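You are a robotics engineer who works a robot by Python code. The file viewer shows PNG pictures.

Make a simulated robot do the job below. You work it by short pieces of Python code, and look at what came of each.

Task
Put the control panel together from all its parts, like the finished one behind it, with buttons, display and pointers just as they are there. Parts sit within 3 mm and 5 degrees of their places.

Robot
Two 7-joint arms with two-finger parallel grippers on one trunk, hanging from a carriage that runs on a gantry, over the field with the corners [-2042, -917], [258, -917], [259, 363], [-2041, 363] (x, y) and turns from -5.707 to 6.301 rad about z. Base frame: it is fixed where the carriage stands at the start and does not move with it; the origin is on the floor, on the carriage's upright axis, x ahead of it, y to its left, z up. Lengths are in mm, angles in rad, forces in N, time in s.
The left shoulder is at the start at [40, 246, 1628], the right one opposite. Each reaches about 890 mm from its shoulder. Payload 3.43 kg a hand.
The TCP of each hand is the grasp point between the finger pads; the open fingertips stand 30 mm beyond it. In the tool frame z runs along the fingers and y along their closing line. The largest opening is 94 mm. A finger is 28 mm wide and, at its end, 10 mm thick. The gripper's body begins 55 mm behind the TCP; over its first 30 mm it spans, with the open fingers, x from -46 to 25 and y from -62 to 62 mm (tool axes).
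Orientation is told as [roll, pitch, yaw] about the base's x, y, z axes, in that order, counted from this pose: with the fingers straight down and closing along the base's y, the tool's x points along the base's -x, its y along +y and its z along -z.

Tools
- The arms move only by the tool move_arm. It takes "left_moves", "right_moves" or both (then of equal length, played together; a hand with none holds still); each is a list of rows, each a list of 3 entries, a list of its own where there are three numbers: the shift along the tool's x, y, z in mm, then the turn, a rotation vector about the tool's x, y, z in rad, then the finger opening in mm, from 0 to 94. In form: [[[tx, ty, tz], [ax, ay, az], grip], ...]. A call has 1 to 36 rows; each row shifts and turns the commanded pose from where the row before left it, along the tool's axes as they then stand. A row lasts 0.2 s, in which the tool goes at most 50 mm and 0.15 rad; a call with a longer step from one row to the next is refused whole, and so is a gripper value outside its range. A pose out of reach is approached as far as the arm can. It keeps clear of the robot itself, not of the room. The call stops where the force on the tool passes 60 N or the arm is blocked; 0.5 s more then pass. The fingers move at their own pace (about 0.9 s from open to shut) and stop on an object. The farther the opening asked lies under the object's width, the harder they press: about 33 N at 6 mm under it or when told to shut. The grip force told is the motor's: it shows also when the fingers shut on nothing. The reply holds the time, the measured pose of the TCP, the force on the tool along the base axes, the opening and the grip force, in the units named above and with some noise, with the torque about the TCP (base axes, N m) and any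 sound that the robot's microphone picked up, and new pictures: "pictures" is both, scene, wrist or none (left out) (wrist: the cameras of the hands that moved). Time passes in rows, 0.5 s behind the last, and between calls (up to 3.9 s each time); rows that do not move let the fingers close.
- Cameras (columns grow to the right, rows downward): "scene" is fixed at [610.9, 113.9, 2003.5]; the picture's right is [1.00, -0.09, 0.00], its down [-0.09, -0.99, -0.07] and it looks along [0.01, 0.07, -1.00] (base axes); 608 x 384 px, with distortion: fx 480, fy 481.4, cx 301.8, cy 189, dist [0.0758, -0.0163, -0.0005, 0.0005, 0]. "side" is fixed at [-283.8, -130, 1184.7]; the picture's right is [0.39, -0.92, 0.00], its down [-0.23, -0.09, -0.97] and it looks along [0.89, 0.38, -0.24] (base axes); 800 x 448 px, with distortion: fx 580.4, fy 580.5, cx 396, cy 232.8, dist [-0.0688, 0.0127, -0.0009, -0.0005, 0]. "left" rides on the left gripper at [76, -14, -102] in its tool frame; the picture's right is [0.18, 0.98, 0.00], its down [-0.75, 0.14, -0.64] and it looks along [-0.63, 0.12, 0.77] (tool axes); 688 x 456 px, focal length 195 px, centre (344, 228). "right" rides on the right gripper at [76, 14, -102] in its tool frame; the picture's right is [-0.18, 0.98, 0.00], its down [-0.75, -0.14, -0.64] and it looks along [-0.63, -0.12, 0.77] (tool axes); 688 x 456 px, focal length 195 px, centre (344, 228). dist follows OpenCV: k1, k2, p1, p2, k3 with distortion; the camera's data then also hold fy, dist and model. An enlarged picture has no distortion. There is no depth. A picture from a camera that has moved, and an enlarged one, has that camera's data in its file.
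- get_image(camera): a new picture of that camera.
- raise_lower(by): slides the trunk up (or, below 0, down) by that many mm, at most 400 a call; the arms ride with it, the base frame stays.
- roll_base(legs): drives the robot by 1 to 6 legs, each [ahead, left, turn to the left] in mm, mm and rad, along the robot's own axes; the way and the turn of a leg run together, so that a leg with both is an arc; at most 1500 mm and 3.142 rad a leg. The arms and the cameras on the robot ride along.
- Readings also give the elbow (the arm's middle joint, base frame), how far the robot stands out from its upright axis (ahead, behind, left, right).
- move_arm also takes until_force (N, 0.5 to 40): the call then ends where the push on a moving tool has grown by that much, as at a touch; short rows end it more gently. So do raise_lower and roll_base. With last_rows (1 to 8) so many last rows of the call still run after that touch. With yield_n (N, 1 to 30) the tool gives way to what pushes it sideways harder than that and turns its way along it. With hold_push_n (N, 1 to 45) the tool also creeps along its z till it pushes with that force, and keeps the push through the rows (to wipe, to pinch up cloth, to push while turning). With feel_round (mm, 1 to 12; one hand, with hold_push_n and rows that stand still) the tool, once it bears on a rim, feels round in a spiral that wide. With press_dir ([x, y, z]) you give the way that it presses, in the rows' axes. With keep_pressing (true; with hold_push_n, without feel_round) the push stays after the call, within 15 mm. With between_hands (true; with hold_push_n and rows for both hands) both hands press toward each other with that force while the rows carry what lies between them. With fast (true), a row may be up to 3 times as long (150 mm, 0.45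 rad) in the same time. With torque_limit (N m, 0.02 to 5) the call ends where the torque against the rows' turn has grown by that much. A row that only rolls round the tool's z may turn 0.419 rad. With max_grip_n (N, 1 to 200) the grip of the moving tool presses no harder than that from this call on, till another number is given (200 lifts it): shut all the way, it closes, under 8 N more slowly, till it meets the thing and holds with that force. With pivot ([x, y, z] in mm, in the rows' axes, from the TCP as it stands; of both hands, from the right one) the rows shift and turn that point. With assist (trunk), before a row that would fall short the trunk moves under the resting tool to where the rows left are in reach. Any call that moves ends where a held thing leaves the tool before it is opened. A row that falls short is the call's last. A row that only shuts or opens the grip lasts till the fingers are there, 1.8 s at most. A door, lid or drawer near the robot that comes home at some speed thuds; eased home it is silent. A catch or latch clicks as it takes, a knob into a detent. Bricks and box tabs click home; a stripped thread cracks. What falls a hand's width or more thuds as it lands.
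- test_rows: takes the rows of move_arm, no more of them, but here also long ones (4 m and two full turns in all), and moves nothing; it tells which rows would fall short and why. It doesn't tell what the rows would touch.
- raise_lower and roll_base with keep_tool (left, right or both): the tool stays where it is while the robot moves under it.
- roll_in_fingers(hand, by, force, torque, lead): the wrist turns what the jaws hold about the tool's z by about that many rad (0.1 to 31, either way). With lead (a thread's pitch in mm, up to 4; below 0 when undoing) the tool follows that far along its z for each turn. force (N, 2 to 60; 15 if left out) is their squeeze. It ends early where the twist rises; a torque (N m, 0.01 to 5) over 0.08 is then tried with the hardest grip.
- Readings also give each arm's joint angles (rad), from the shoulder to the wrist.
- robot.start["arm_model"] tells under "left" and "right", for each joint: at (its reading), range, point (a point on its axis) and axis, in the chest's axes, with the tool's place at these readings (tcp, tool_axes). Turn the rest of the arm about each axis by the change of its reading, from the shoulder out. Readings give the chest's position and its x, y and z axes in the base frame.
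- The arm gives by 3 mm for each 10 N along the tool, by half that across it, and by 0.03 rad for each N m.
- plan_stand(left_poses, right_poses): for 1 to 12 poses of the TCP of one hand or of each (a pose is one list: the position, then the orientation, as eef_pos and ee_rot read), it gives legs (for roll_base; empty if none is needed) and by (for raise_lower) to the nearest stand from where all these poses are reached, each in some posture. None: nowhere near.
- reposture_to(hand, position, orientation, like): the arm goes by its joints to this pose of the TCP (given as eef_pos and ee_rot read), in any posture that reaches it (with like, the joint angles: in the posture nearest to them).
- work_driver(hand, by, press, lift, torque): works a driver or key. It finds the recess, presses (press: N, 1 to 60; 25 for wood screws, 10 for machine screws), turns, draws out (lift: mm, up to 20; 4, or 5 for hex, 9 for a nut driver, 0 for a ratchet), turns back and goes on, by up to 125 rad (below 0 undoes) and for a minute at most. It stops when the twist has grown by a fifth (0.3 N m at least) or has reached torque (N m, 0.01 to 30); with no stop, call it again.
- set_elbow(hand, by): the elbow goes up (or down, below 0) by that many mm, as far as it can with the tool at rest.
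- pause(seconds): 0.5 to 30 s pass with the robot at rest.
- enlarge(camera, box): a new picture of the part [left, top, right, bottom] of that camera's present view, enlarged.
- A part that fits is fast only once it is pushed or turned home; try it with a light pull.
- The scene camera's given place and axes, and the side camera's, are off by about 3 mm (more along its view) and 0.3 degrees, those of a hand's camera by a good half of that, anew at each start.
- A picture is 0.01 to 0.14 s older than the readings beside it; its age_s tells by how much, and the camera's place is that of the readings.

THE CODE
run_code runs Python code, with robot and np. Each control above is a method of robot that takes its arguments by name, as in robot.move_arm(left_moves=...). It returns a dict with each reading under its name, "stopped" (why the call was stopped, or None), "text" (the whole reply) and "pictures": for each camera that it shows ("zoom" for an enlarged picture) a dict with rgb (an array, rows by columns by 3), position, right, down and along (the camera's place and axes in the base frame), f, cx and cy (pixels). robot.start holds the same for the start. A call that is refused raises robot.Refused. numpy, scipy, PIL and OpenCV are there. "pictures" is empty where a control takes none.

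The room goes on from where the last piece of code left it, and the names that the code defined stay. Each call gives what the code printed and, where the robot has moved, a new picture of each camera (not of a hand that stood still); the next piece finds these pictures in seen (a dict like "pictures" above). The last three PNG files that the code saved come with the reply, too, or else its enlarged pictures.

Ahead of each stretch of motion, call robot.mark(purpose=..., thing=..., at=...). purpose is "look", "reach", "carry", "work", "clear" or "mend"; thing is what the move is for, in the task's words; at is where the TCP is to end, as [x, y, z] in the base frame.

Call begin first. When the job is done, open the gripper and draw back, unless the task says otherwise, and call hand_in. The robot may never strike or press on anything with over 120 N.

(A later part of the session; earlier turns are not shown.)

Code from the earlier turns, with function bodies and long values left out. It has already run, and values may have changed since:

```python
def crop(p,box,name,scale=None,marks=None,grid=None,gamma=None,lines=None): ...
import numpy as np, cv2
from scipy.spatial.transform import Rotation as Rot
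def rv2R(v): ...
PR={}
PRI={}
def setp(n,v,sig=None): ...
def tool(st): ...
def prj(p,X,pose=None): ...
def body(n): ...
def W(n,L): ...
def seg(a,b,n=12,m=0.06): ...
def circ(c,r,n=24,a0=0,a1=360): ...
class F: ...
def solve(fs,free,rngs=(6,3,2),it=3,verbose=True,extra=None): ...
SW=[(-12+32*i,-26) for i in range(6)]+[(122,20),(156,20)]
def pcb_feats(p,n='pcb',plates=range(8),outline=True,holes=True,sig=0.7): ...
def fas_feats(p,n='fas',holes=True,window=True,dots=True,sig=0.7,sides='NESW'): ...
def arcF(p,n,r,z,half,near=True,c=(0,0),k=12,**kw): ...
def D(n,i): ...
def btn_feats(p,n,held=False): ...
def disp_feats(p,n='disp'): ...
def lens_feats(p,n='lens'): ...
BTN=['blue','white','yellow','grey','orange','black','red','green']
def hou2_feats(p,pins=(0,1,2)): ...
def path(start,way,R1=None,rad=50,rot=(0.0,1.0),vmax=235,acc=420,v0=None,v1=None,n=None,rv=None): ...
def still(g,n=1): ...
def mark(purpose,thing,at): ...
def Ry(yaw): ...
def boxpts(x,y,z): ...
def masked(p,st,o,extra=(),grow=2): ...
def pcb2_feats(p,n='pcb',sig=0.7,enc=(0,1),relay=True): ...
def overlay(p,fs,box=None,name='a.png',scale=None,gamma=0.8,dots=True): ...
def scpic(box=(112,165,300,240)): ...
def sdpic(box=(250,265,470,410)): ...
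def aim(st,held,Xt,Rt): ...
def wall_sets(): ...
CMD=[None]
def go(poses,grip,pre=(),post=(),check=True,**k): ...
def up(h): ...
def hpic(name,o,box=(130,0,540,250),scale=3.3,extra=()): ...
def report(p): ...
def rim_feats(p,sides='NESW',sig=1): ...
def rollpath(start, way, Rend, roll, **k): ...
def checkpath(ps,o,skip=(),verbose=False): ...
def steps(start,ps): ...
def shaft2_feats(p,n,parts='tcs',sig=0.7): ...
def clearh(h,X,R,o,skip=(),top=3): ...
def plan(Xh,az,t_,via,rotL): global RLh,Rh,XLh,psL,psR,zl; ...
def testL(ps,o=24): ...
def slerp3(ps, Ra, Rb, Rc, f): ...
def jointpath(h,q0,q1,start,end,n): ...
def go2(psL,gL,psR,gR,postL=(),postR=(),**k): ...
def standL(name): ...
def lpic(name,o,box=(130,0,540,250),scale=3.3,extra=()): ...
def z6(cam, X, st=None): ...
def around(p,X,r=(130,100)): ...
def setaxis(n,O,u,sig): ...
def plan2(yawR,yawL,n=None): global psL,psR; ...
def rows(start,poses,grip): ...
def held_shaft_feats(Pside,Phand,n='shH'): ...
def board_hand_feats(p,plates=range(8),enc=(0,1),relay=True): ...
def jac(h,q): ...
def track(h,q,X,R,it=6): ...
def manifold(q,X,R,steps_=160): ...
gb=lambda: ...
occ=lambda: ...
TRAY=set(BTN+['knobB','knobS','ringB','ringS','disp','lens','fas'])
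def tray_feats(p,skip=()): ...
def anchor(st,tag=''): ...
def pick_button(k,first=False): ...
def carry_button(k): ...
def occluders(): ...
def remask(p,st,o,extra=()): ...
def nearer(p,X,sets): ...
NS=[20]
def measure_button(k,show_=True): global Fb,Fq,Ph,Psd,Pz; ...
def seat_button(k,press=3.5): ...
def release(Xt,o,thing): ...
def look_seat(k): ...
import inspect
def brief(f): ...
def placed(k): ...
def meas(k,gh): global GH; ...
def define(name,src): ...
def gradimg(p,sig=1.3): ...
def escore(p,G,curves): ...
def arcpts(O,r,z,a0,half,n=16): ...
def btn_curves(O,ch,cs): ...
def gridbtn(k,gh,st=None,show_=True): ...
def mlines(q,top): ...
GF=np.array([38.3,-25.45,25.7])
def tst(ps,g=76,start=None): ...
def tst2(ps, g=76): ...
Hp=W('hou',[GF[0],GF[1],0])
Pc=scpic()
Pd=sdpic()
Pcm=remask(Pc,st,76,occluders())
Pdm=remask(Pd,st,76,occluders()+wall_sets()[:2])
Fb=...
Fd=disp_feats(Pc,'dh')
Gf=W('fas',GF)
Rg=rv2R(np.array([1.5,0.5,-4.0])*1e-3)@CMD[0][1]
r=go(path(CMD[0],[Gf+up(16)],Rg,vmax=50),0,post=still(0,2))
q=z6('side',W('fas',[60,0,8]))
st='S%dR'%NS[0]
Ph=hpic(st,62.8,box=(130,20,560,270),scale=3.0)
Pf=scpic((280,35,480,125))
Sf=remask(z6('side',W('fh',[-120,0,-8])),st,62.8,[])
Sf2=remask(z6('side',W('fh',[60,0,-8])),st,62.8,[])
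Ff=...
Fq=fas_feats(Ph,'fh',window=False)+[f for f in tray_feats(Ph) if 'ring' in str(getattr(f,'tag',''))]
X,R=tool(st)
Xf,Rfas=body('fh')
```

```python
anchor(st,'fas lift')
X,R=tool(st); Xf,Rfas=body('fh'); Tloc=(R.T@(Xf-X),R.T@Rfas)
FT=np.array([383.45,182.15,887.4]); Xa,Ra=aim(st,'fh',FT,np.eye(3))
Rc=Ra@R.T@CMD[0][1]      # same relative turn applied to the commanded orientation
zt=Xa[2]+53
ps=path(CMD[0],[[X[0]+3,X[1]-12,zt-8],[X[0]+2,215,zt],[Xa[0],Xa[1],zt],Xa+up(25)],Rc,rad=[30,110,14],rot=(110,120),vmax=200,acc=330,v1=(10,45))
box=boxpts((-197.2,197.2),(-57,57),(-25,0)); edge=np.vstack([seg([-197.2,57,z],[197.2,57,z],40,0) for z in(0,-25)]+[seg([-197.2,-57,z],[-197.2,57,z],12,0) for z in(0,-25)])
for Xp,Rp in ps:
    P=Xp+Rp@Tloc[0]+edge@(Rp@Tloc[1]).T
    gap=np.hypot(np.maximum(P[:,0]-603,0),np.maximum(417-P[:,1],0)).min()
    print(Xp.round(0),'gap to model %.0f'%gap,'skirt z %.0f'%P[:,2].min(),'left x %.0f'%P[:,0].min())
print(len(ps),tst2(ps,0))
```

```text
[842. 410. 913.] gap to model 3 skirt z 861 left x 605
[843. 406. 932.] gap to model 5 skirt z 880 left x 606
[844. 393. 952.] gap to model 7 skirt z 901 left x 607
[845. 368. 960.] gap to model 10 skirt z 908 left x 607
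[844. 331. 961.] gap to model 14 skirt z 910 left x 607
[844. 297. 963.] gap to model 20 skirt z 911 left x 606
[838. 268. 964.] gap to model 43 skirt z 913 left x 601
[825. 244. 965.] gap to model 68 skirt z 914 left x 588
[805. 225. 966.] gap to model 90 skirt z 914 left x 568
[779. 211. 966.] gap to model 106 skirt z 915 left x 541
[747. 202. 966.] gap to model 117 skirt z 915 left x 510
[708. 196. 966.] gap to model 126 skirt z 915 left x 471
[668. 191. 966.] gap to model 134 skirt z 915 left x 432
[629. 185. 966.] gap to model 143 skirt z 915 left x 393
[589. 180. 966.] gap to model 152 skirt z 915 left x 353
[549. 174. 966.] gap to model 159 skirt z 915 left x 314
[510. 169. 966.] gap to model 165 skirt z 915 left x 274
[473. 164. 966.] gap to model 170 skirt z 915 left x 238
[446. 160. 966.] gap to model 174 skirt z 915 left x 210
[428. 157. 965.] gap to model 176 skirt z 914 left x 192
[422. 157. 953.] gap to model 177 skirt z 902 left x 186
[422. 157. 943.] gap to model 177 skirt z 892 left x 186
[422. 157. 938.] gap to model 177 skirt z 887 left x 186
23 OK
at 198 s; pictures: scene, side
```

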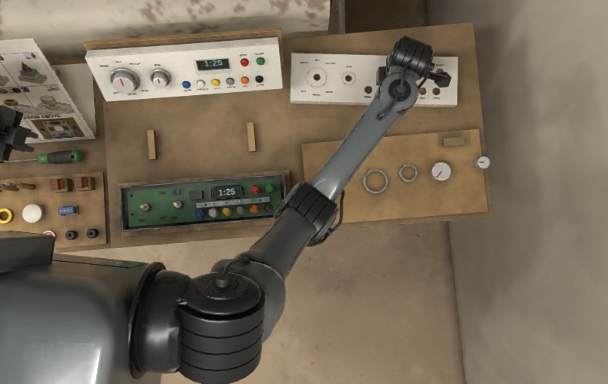

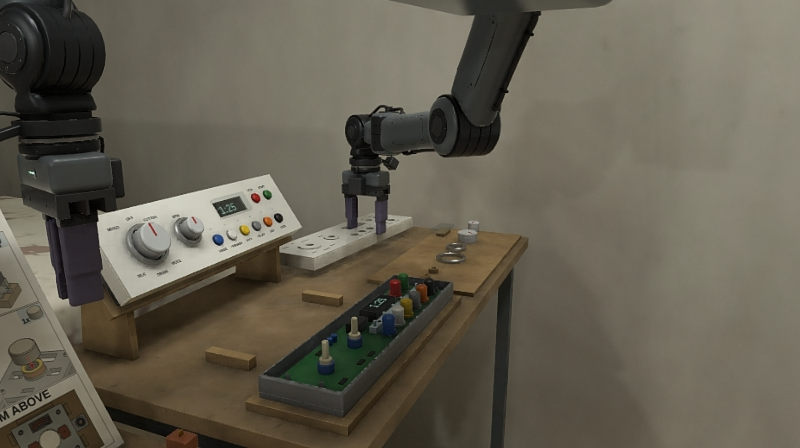

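```python
ps=path(CMD[0],[[X[0]+13,X[1]-12,zt-8],[X[0]+14,215,zt],[Xa[0],Xa[1],zt],Xa+up(25)],Rc,rad=[30,110,14],rot=(110,120),vmax=200,acc=330,v1=(10,45))
r=go(ps,0)
print(r['right_ft_force'],r['right_moment'],r['right_opening'])
define('measfas2','''
def measfas(show_=True):
    global Ph,Pc,Pd,Ff,Fq,st
    NS[0]+=1; st='S%dR'%NS[0]
    Ph=hpic(st,62.8,box=(130,0,560,270),scale=3.0)
    X,R=tool(st); Xf=X+R@Tloc[0]; rv=Rot.from_matrix(R@Tloc[1]).as_rotvec()*1e3
    setp('fh',[*Xf,rv[2],rv[0],rv[1]],[3,3,3,10,20,20])
    Pc=scpic(); Pd=remask(sdpic(),st,62.8,[])
    Ff=fas_feats(Pc,'fh')+fas_feats(Pd,'fh',dots=False,window=False)+fas_skirt(Pd,'fh')
    solve(Ff,['fh'],(14,9,6,4,3,2),2)
    Fq=fas_feats(Ph,'fh',window=False)
    solve(Fq+Ff,[st,'fh'],(16,10,5,3,2),2); report(Ph)
    X,R=tool(st); Xf,Rfas=body('fh'); print('tcp in fas',Rfas.T@(X-Xf),'| fas - target',Xf-FT,'rot',Rot.from_matrix(Rfas).as_rotvec()*1e3)
    if show_:
        overlay(Ph,Fq,None,'h1.png',scale=0.8,gamma=1.0); overlay(Pd,Ff,None,'s1.png',scale=0.9,gamma=0.8); overlay(Pc,Ff,None,'c1.png',scale=0.8,gamma=0.8)
''')
measfas()
```

```text
t 203.6 stop None | R [421.8, 158.0, 940.2] [-0.004, 0.0, 3.137] F [0.2, 0.4, -1.9] M [-0.04, -0.13, 0.01] open 62.8 33.5
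    ["right joints allow a turn about the tool's z of: [4.538, -2.269]"]
   rows 24 reading-cmd [0.14 1.37 1.86] [-1.42  1.91 -4.27] elbow [569.8, -172.1, 1135.2] chest z 1419.8
[0.2, 0.4, -1.9] [-0.04, -0.13, 0.01] 62.8
n 326 median |r| 0.35 prior 0.2
  fh [383.87 183.85 913.94  -7.86   1.43   1.9 ] +- [0.03 0.03 0.03 0.22 0.46 0.19]
n 443 median |r| 0.38 prior 2.0
  S34R [ 0.25  1.32  1.48 -1.12  1.59 -4.15] +- [0.06 0.06 0.09 1.37 1.07 0.61]
  fh [383.87 183.85 913.94  -7.84   1.47   1.9 ] +- [0.03 0.03 0.03 0.22 0.46 0.19]
true [421.91 157.95 939.82] | cmd-true [-0.25 -1.32 -1.48] [ 1.1 -1.6  4.1] | read-true [-0.11  0.05  0.38] [-0.3  0.3 -0.1] | cam-true [ 1.63 -0.73  1.6 ] [ 1.2  0.8 -1.6]
tcp in fas [ 38.2  -25.56  25.99] | fas - target [ 0.42  1.7  26.54] rot [ 1.48  1.9  -7.83]
at 204 s; pictures: scene, right, side, h1.png, s1.png, c1.png
```

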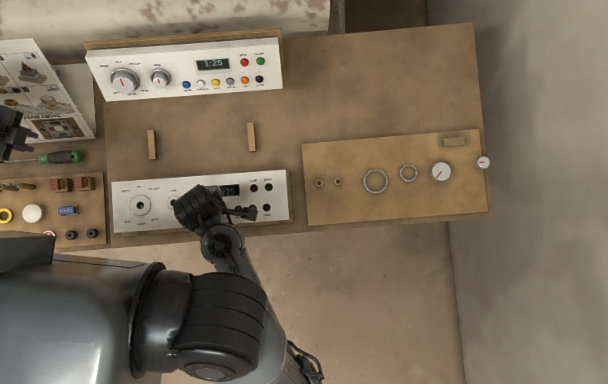

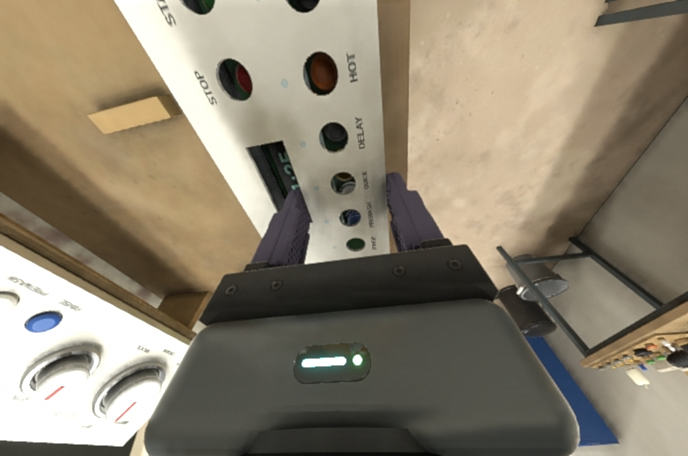

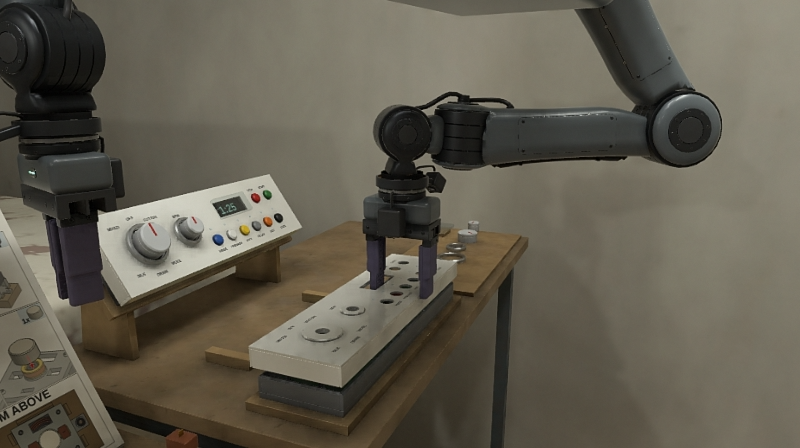

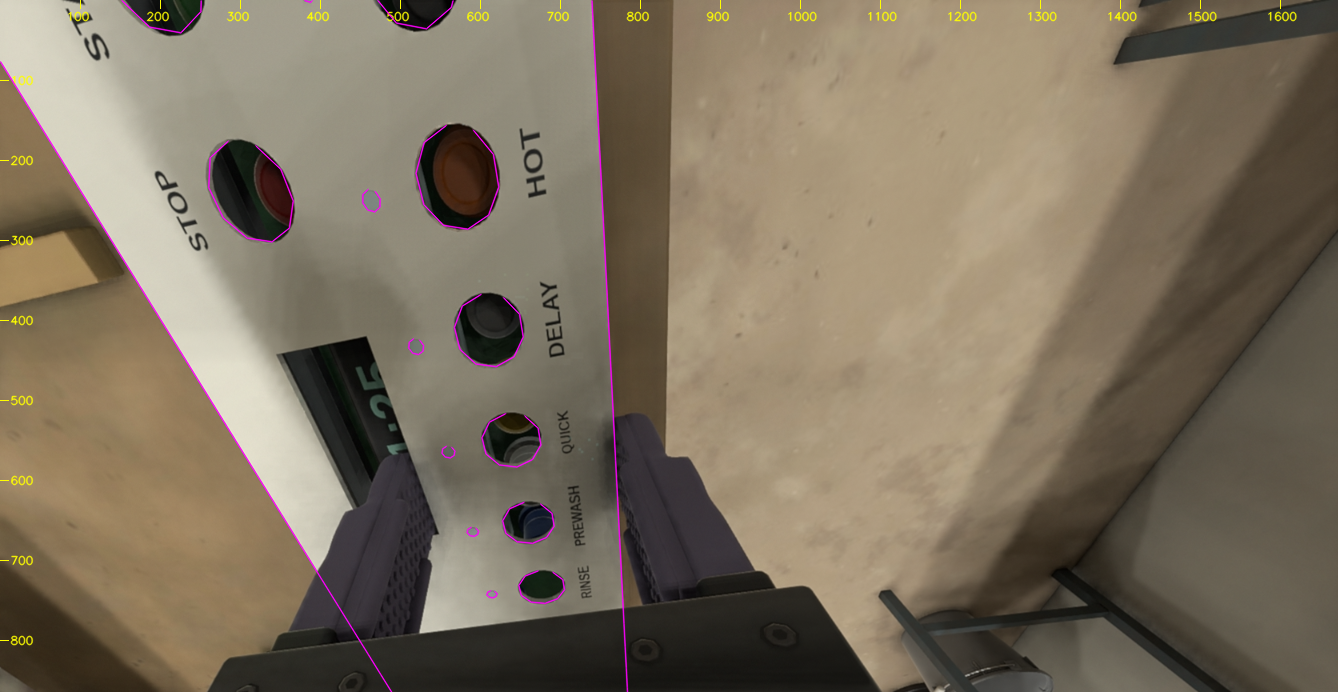

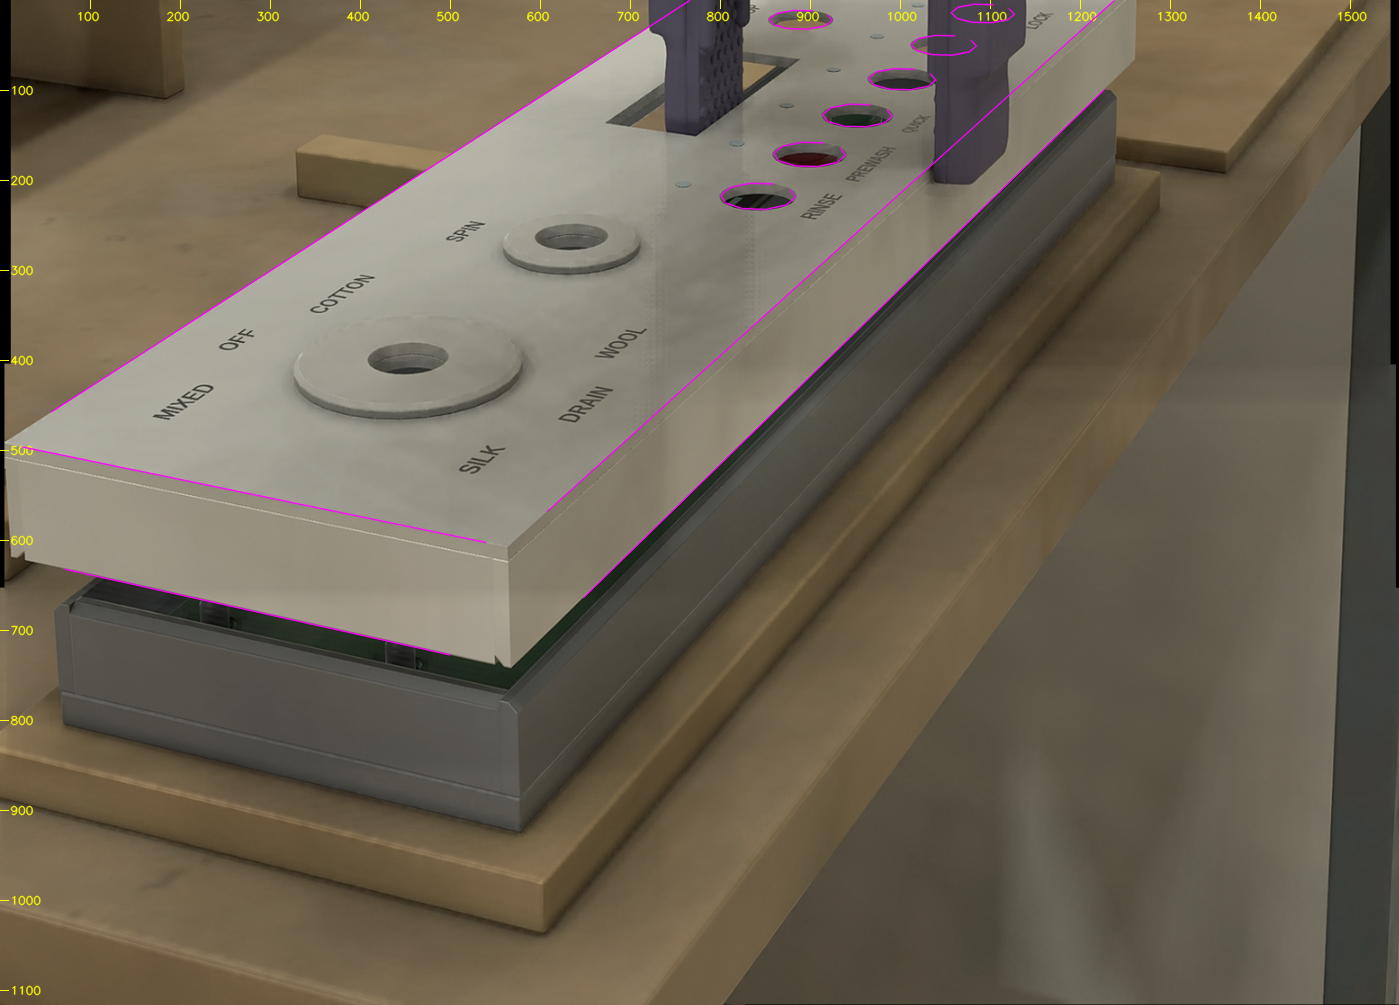

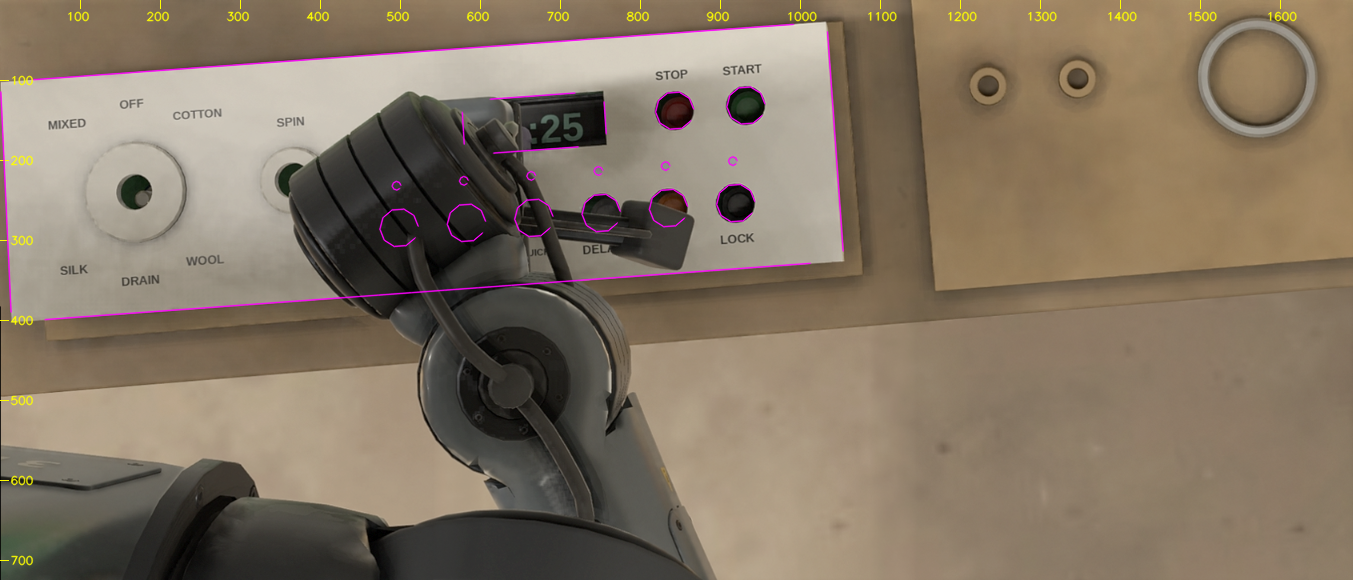

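```python
anchor(st,'fas hover')
X,R=tool(st); Xa,Ra=aim(st,'fh',FT,np.eye(3)); Rc=Ra@R.T@CMD[0][1]
r=go([(Xa+up(23),Rc),(Xa+up(19.5),Rc)],0,until_force=6,check=False)
measfas(show_=False)
overlay(Ph,Fq,[150,0,900,500],'h1.png',scale=1.5,gamma=0.7)
crop(Pd,[0,400,800,950],'s1.png',scale=1.6,gamma=0.8)
```

```text
t 204.4 stop None | R [420.4, 155.9, 932.2] [-0.003, 0.001, -3.14] F [-0.7, -0.1, -2.4] M [-0.04, -0.13, 0.0] open 62.8 32.8
    ["right joints allow a turn about the tool's z of: [4.538, -2.443]"]
   rows 2 reading-cmd [-1.25 -0.69 -0.69] [-0.95  2.79 -5.93] elbow [573.7, -172.4, 1137.1] chest z 1419.8
n 345 median |r| 0.36 prior 0.1
  fh [382.64 182.16 906.07   0.18  -0.7   -0.76] +- [0.03 0.03 0.03 0.21 0.46 0.18]
n 464 median |r| 0.4 prior 1.2
  S35R [-0.8   0.02 -0.75 -1.49  1.25 -4.02] +- [0.06 0.06 0.09 1.36 1.07 0.6 ]
  fh [382.64 182.16 906.08   0.17  -0.63  -0.77] +- [0.03 0.03 0.03 0.21 0.46 0.18]
true [420.84 156.61 932.14] | cmd-true [ 0.8  -0.02  0.75] [ 1.5 -1.3  4. ] | read-true [-0.44 -0.71  0.06] [ 0.5  1.5 -1.9] | cam-true [1.61 0.39 1.33] [ 0.6 -1.1 -2.1]
tcp in fas [ 38.22 -25.57  26.01] | fas - target [-0.81  0.01 18.68] rot [-0.63 -0.77  0.17]
at 204 s; pictures: scene, right, side, h1.png, s1.png
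```

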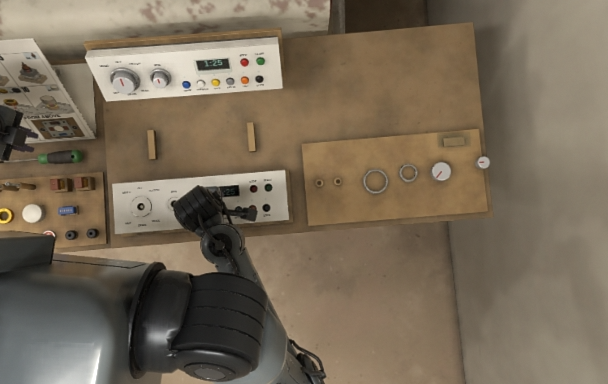

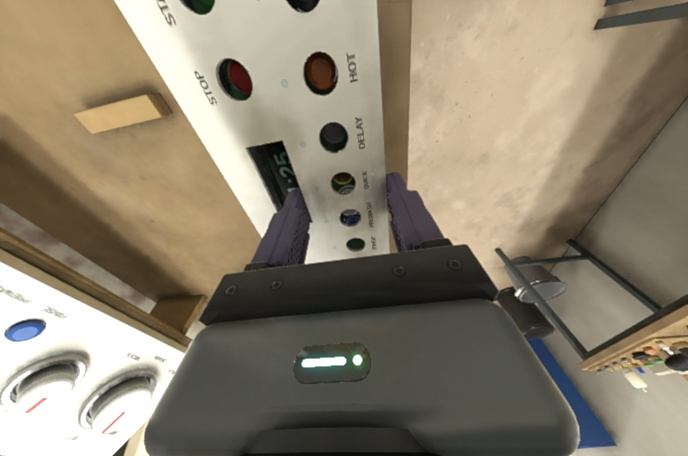

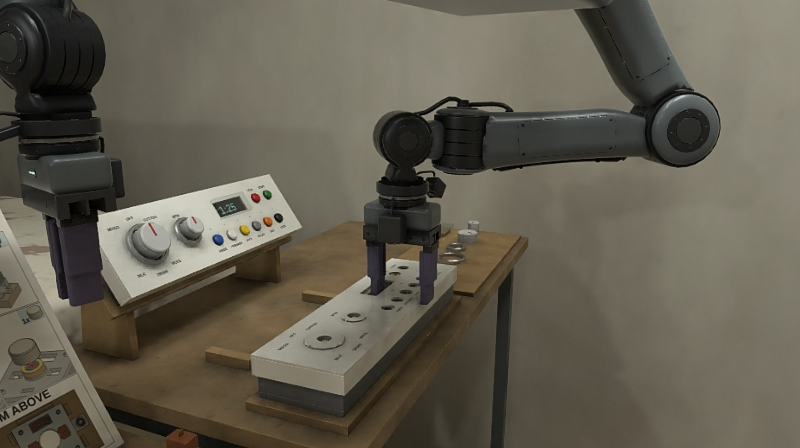

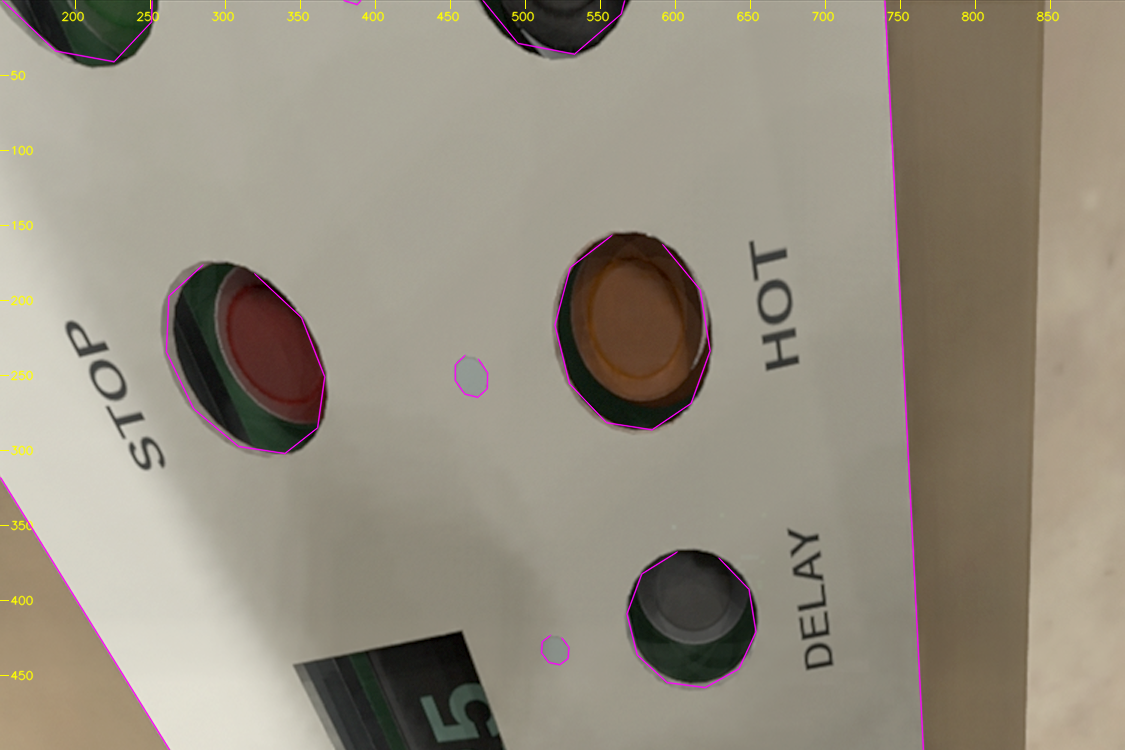

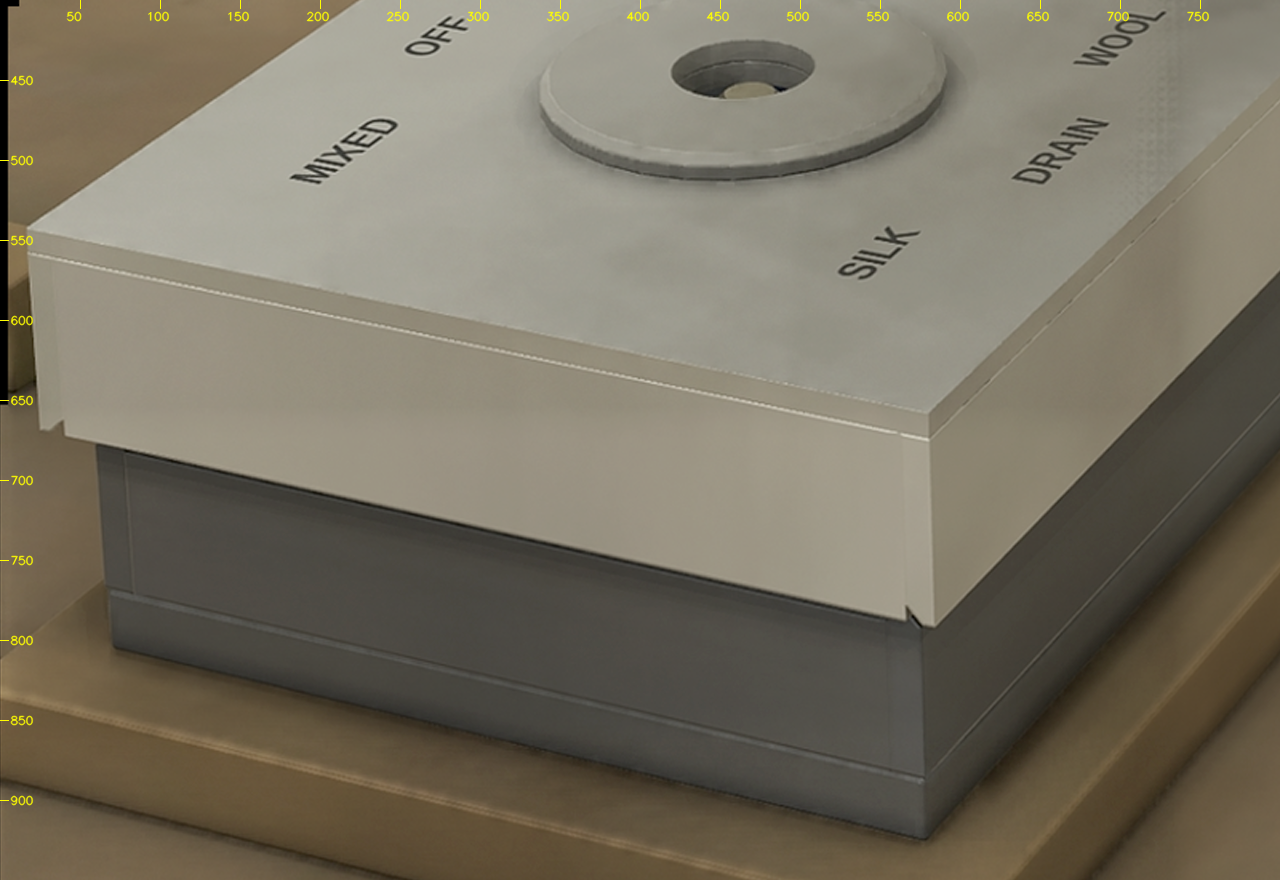

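```python
anchor(st,'fas hover2')
X,R=tool(st); Xa=X+(FT-body('fh')[0]); Rc=CMD[0][1]
r=go([(Xa+up(h),Rc) for h in (17,14,11,8.5,6,3.5,1,-1.5,-3.5)],0,until_force=15,check=False)
print(r['text'][:0],r['right_ft_force'],r['right_moment'],r['right_opening'],[l for l in r['text'].split('\n') if 'sound' in l or 'click' in l or 'heard' in l])
measfas(show_=False)
overlay(Ph,Fq,[150,0,900,700],'h1.png',scale=1.2,gamma=0.8); overlay(Pd,Ff,None,'s1.png',scale=0.9,gamma=0.8)
```

```text
t 206.5 stop None | R [421.3, 157.1, 915.0] [-0.003, 0.0, -3.138] F [-1.3, -1.2, 9.6] M [0.08, -0.26, 0.01] open 62.8 33.2
    ["right joints allow a turn about the tool's z of: [4.712, -2.618]", 'heard: snap']
   rows 9 reading-cmd [-0.35  0.5   5.04] [-0.96  3.79 -3.93] elbow [580.0, -170.6, 1136.3] chest z 1420.1
 [-1.3, -1.2, 9.6] [0.08, -0.26, 0.01] 62.8 ['heard: snap']
n 322 median |r| 0.57 prior 0.4
  fh [383.09 182.6  888.01  -1.26   0.42  -2.9 ] +- [0.03 0.03 0.03 0.23 0.58 0.17]
n 470 median |r| 0.37 prior 6.6
  S36R [-0.08  0.13  4.47 -1.1   3.24 -2.66] +- [0.06 0.06 0.09 1.37 1.08 0.6 ]
  fh [383.31 182.25 888.4    1.53  -0.1    0.2 ] +- [0.03 0.03 0.02 0.2  0.45 0.13]
true [421.58 156.74 914.43] | cmd-true [ 0.08 -0.13 -4.47] [ 1.1 -3.2  2.7] | read-true [-0.28  0.36  0.57] [ 0.1  0.5 -1.3] | cam-true [1.56 0.27 0.64] [ 2.3  1.7 -2. ]
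tcp in fas [ 38.22 -25.58  26.03] | fas - target [-0.14  0.1   1.  ] rot [-0.1   0.2   1.53]
at 206 s; pictures: scene, right, side, h1.png, s1.png
```

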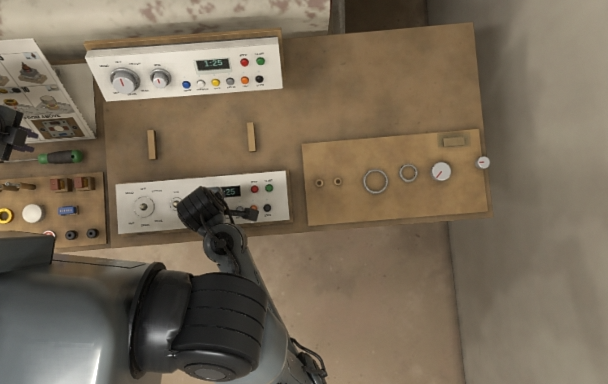

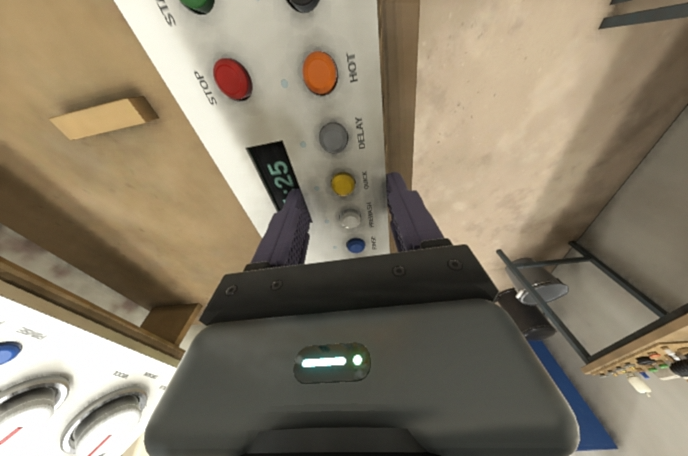

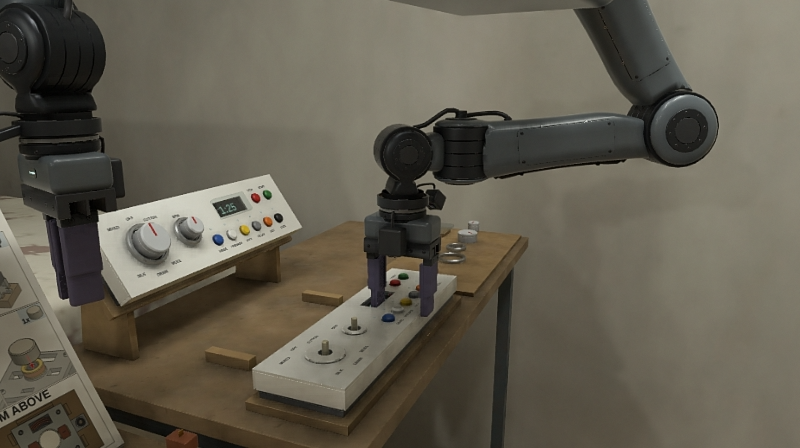

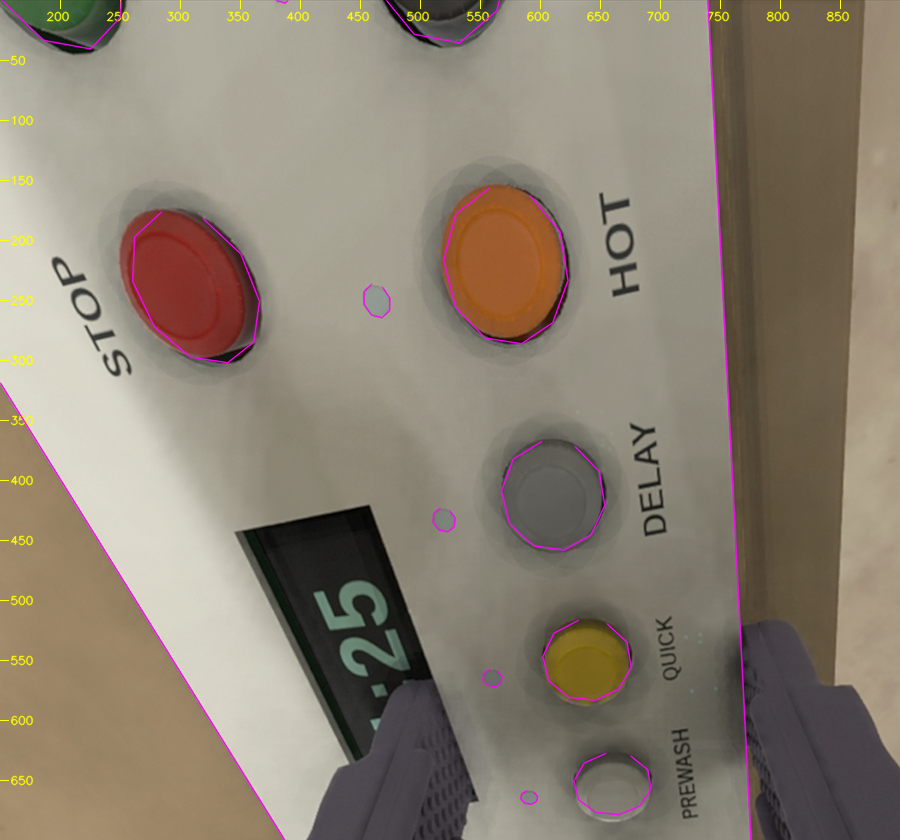

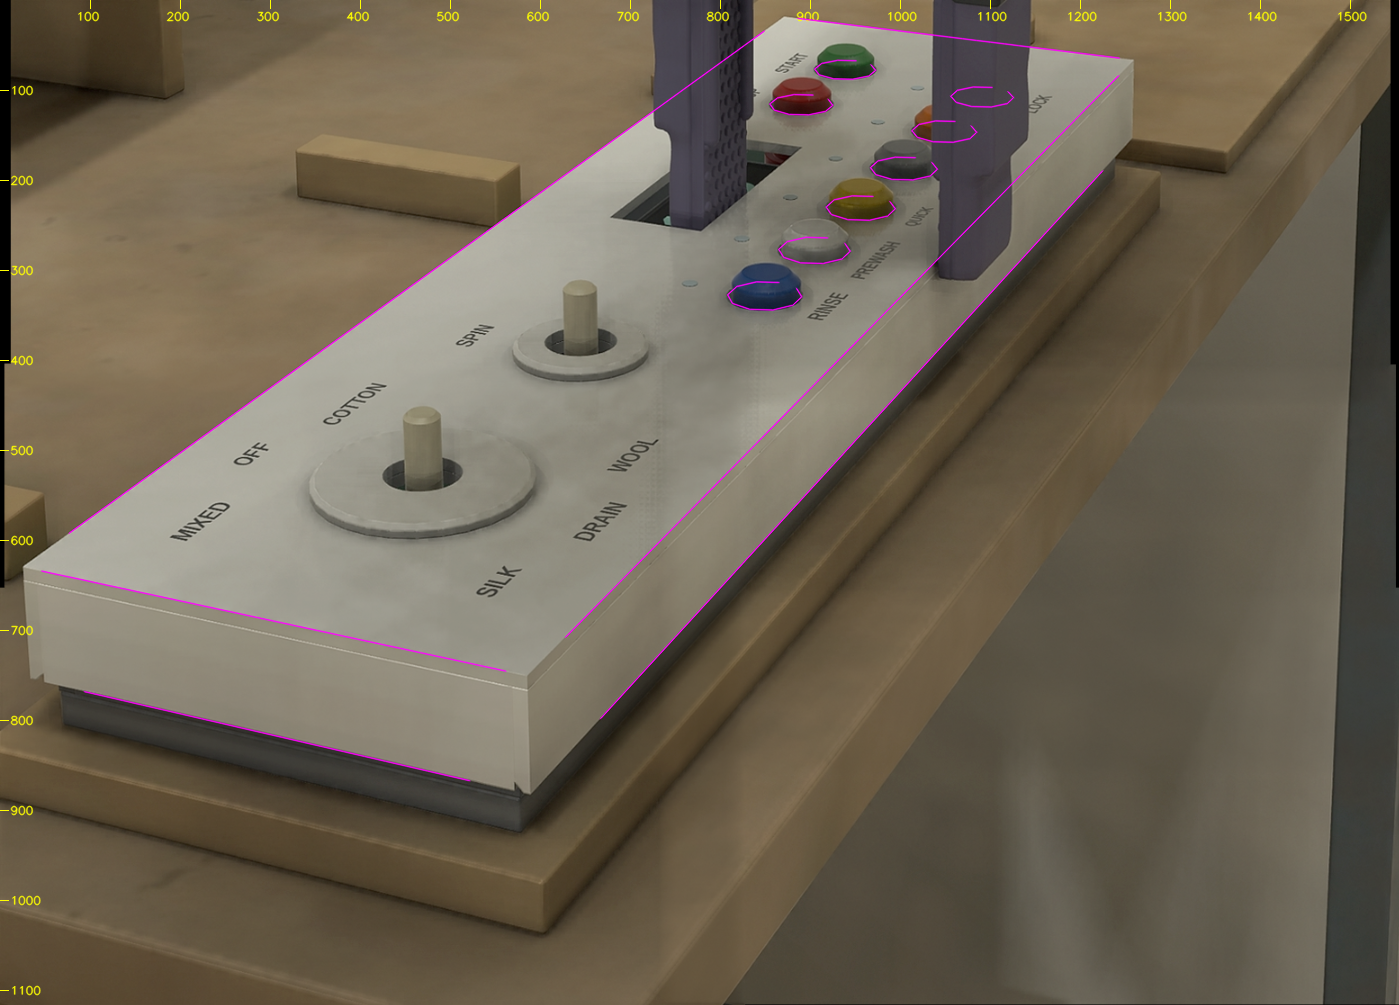

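```python
def topfeats(p,n,hname,idx):
    fs=[]
    for i in idx:
        c=SW[i]
        fs+=arcF(p,n,5.62,D(hname,0),60,near=False,c=c,thr=3)
    return fs
setp('hm',[7.],[3]); setp('hf',[6.3],[3])
A=z6('side',W('mod',[70,0,0])); A2=z6('side',W('fh',[40,-10,0])); A2=remask(A2,st,62.8,[])
fm=topfeats(A,'mod','hm',[0,2,3,4,5,6,7]); ff=topfeats(A2,'fh','hf',[0,2,6,7])
solve(fm,['hm'],(4,3,2),2); solve(ff,['hf'],(4,3,2),2)
def full(q,n,h): return [prj(q,W(n,circ([*c,h],5.62,24))) for c in SW]+[prj(q,W(n,circ([*c,h-3],8.39,24))) for c in SW]
crop(A,[150,40,750,400],'s1.png',scale=2.3,lines=full(A,'mod',PR['hm'][0]),gamma=0.9); crop(A2,[200,60,700,360],'s2.png',scale=2.6,lines=full(A2,'fh',PR['hf'][0]),gamma=0.8)
```

```text
n 84 median |r| 0.29 prior 0.0
  hm [6.52] +- [0.03]
n 48 median |r| 0.44 prior 0.0
  hf [6.3] +- [0.03]
at 206 s; pictures: s1.png, s2.png
```

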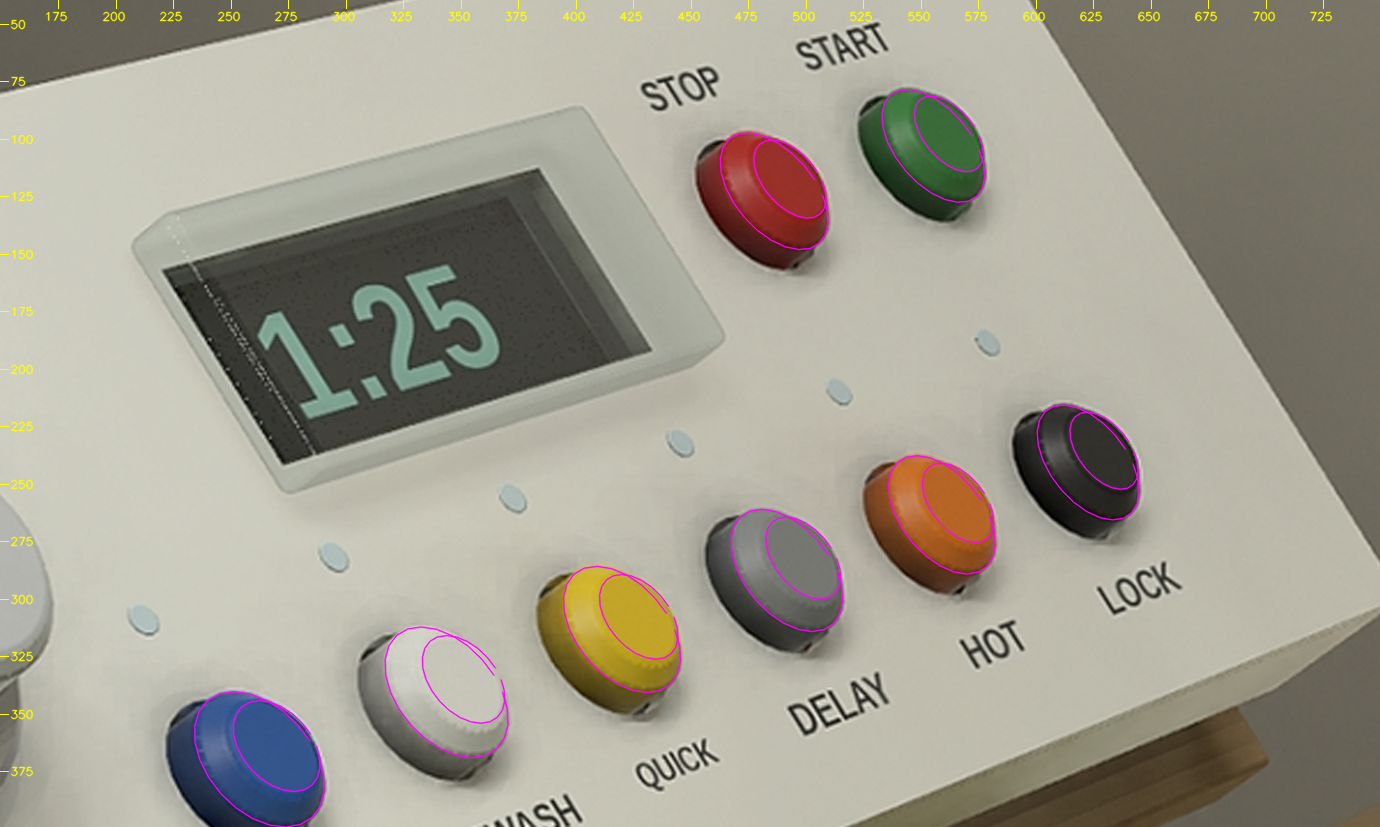

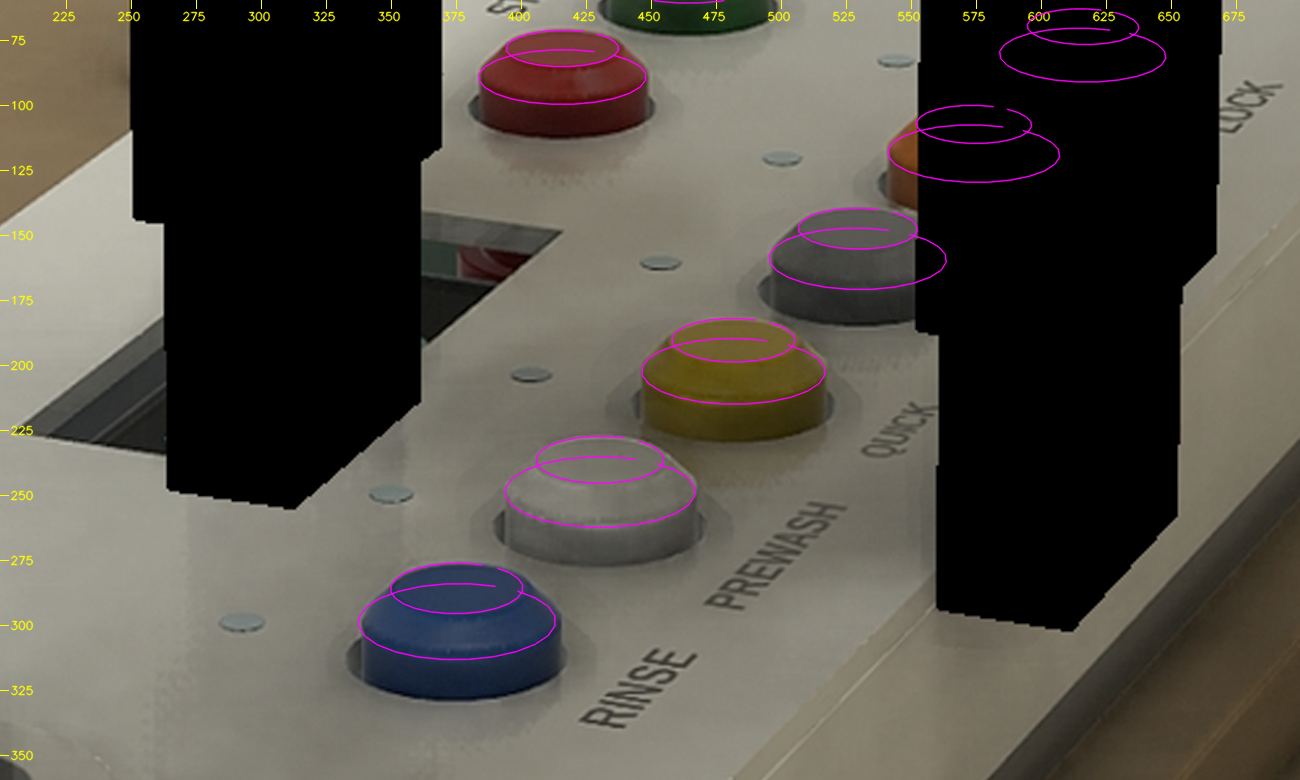

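```python
PR['fs']=PR['fh'].copy(); Xc=tool(st)[0].copy(); Xc[:2]=CMD[0][0][:2]; Rc=CMD[0][1]
mark('work','front plate',Xc)
r=go([(Xc+up(-1),Rc),(Xc+up(2.3),Rc)],0,post=still(0,2),check=False)
print(r['right_mean force'],r['right_eef_pos'],Xc)
Pd=remask(sdpic(),st,62.8,[]); PRI['fh']=(PR['fh'].copy(),np.array([1,1,2,3,8,8]))
Ff=fas_feats(Pd,'fh',dots=False,window=False,holes=False)+fas_skirt(Pd,'fh'); solve(Ff,['fh'],(6,4,3,2),2)
crop(Pd,[0,400,800,950],'s1.png',scale=1.6,gamma=0.8)
```

```text
t 207.3 stop None | R [421.4, 157.0, 915.0] [-0.005, -0.002, -3.138] F [-2.6, 0.4, -12.1] M [0.52, -0.09, -0.14] open 62.8 32.7
    ["right joints allow a turn about the tool's z of: [4.712, -2.618]"]
   rows 4 reading-cmd [-0.25  0.4  -1.73] [ 1.03  5.8  -3.92] elbow [576.3, -170.8, 1135.7] chest z 1419.6
[-2.27, 1.58, -9.94] [421.4, 157.0, 915.0] [421.65 156.6  914.43]
n 119 median |r| 0.23 prior 1.0
  fh [384.15 182.7  887.97   0.98   0.99  -0.54] +- [0.29 0.14 0.15 0.34 0.54 0.26]
at 207 s; pictures: scene, side, s1.png
```

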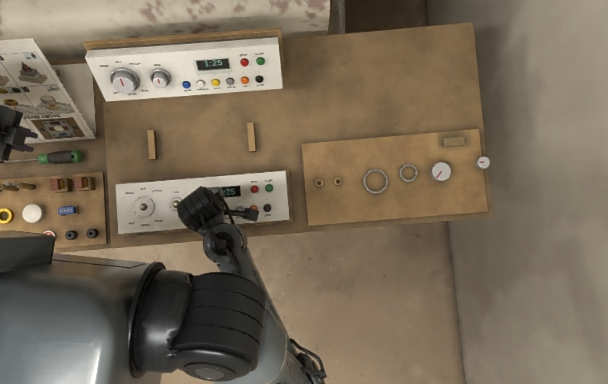

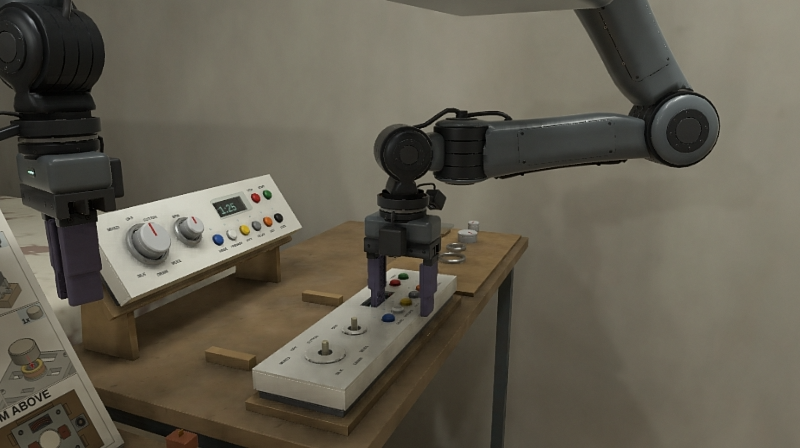

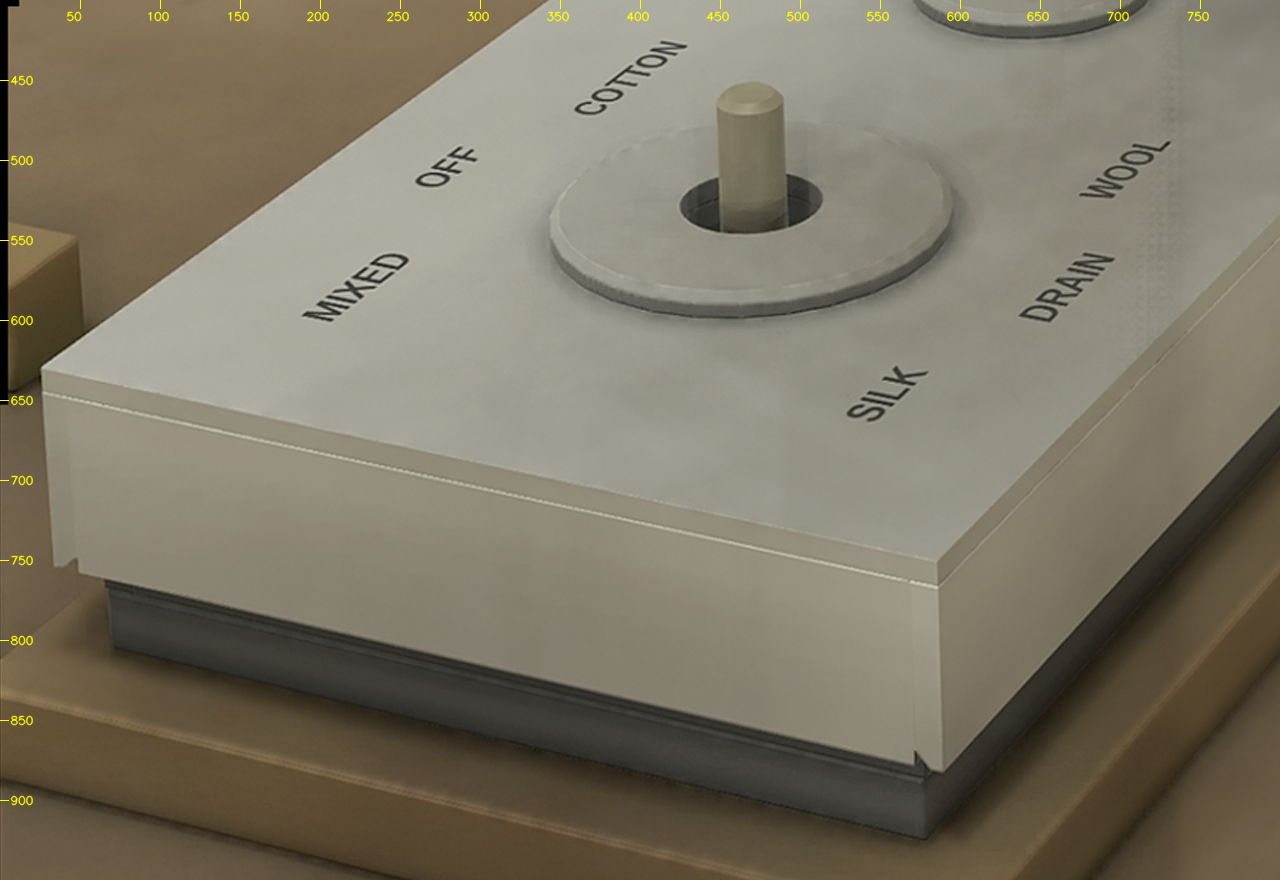

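```python
release(Xc,72,'front plate')
PR['fh']=PR['fs'].copy(); TRAY.discard('fas')
brief('lens_feats')
A=z6('scene',body('lens')[0]); B=z6('side',body('lens')[0]+up(2))
Fl=lens_feats(A)+lens_feats(B); PRI['lens']=(PR['lens'].copy(),np.array([1,1,0.5,15])); solve(Fl,['lens'],(4,3,2),2)
def stretch(q,box,name,scale,lines=()):
    im=q.get('raw',q['rgb']).astype(float); l,t,r_,b=[int(v) for v in box]; sub=im[t:b,l:r_]; lo,hi=np.percentile(sub,[0.5,99.5],axis=(0,1))
    crop(dict(q,rgb=np.clip((im-lo)/(hi-lo)*255,0,255).astype(np.uint8)),box,name,scale=scale,lines=lines,gamma=1.0)
stretch(A,around(A,body('lens')[0],(130,70)),'c1.png',5); stretch(B,around(B,body('lens')[0],(100,70)),'s1.png',6)
overlay(B,Fl,around(B,body('lens')[0],(100,70)),'s2.png',scale=5)
```

```text
t 208.2 stop None | R [423.7, 158.1, 914.2] [-0.005, 0.006, -3.139] F [0.5, -0.3, -0.6] M [0.0, 0.01, -0.01] open 71.8 0.1
    ["right joints allow a turn about the tool's z of: [4.712, -2.618]"]
   rows 2 reading-cmd [ 2.05  1.5  -0.23] [ 1.07 -2.2  -4.92] elbow [579.8, -167.1, 1135.6] chest z 1419.9
== lens_feats (p, n='lens')
box_feats + NULL p, n D + NULL 'ld' 0 call2 D + NULL 'ld' 1 call2 ZERO D + NULL 'ld' 2 call2 p 'cam' [] 'scene' compare_op:!= False 1.2 ('vert', 'top_near', 'thr') call9 return_value
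n 55 median |r| 0.56 prior 0.2
  lens [986.54 283.5  858.99 -58.14] +- [0.09 0.07 0.1  2.6 ]
at 208 s; pictures: scene, right, side, c1.png, s1.png, s2.png
```

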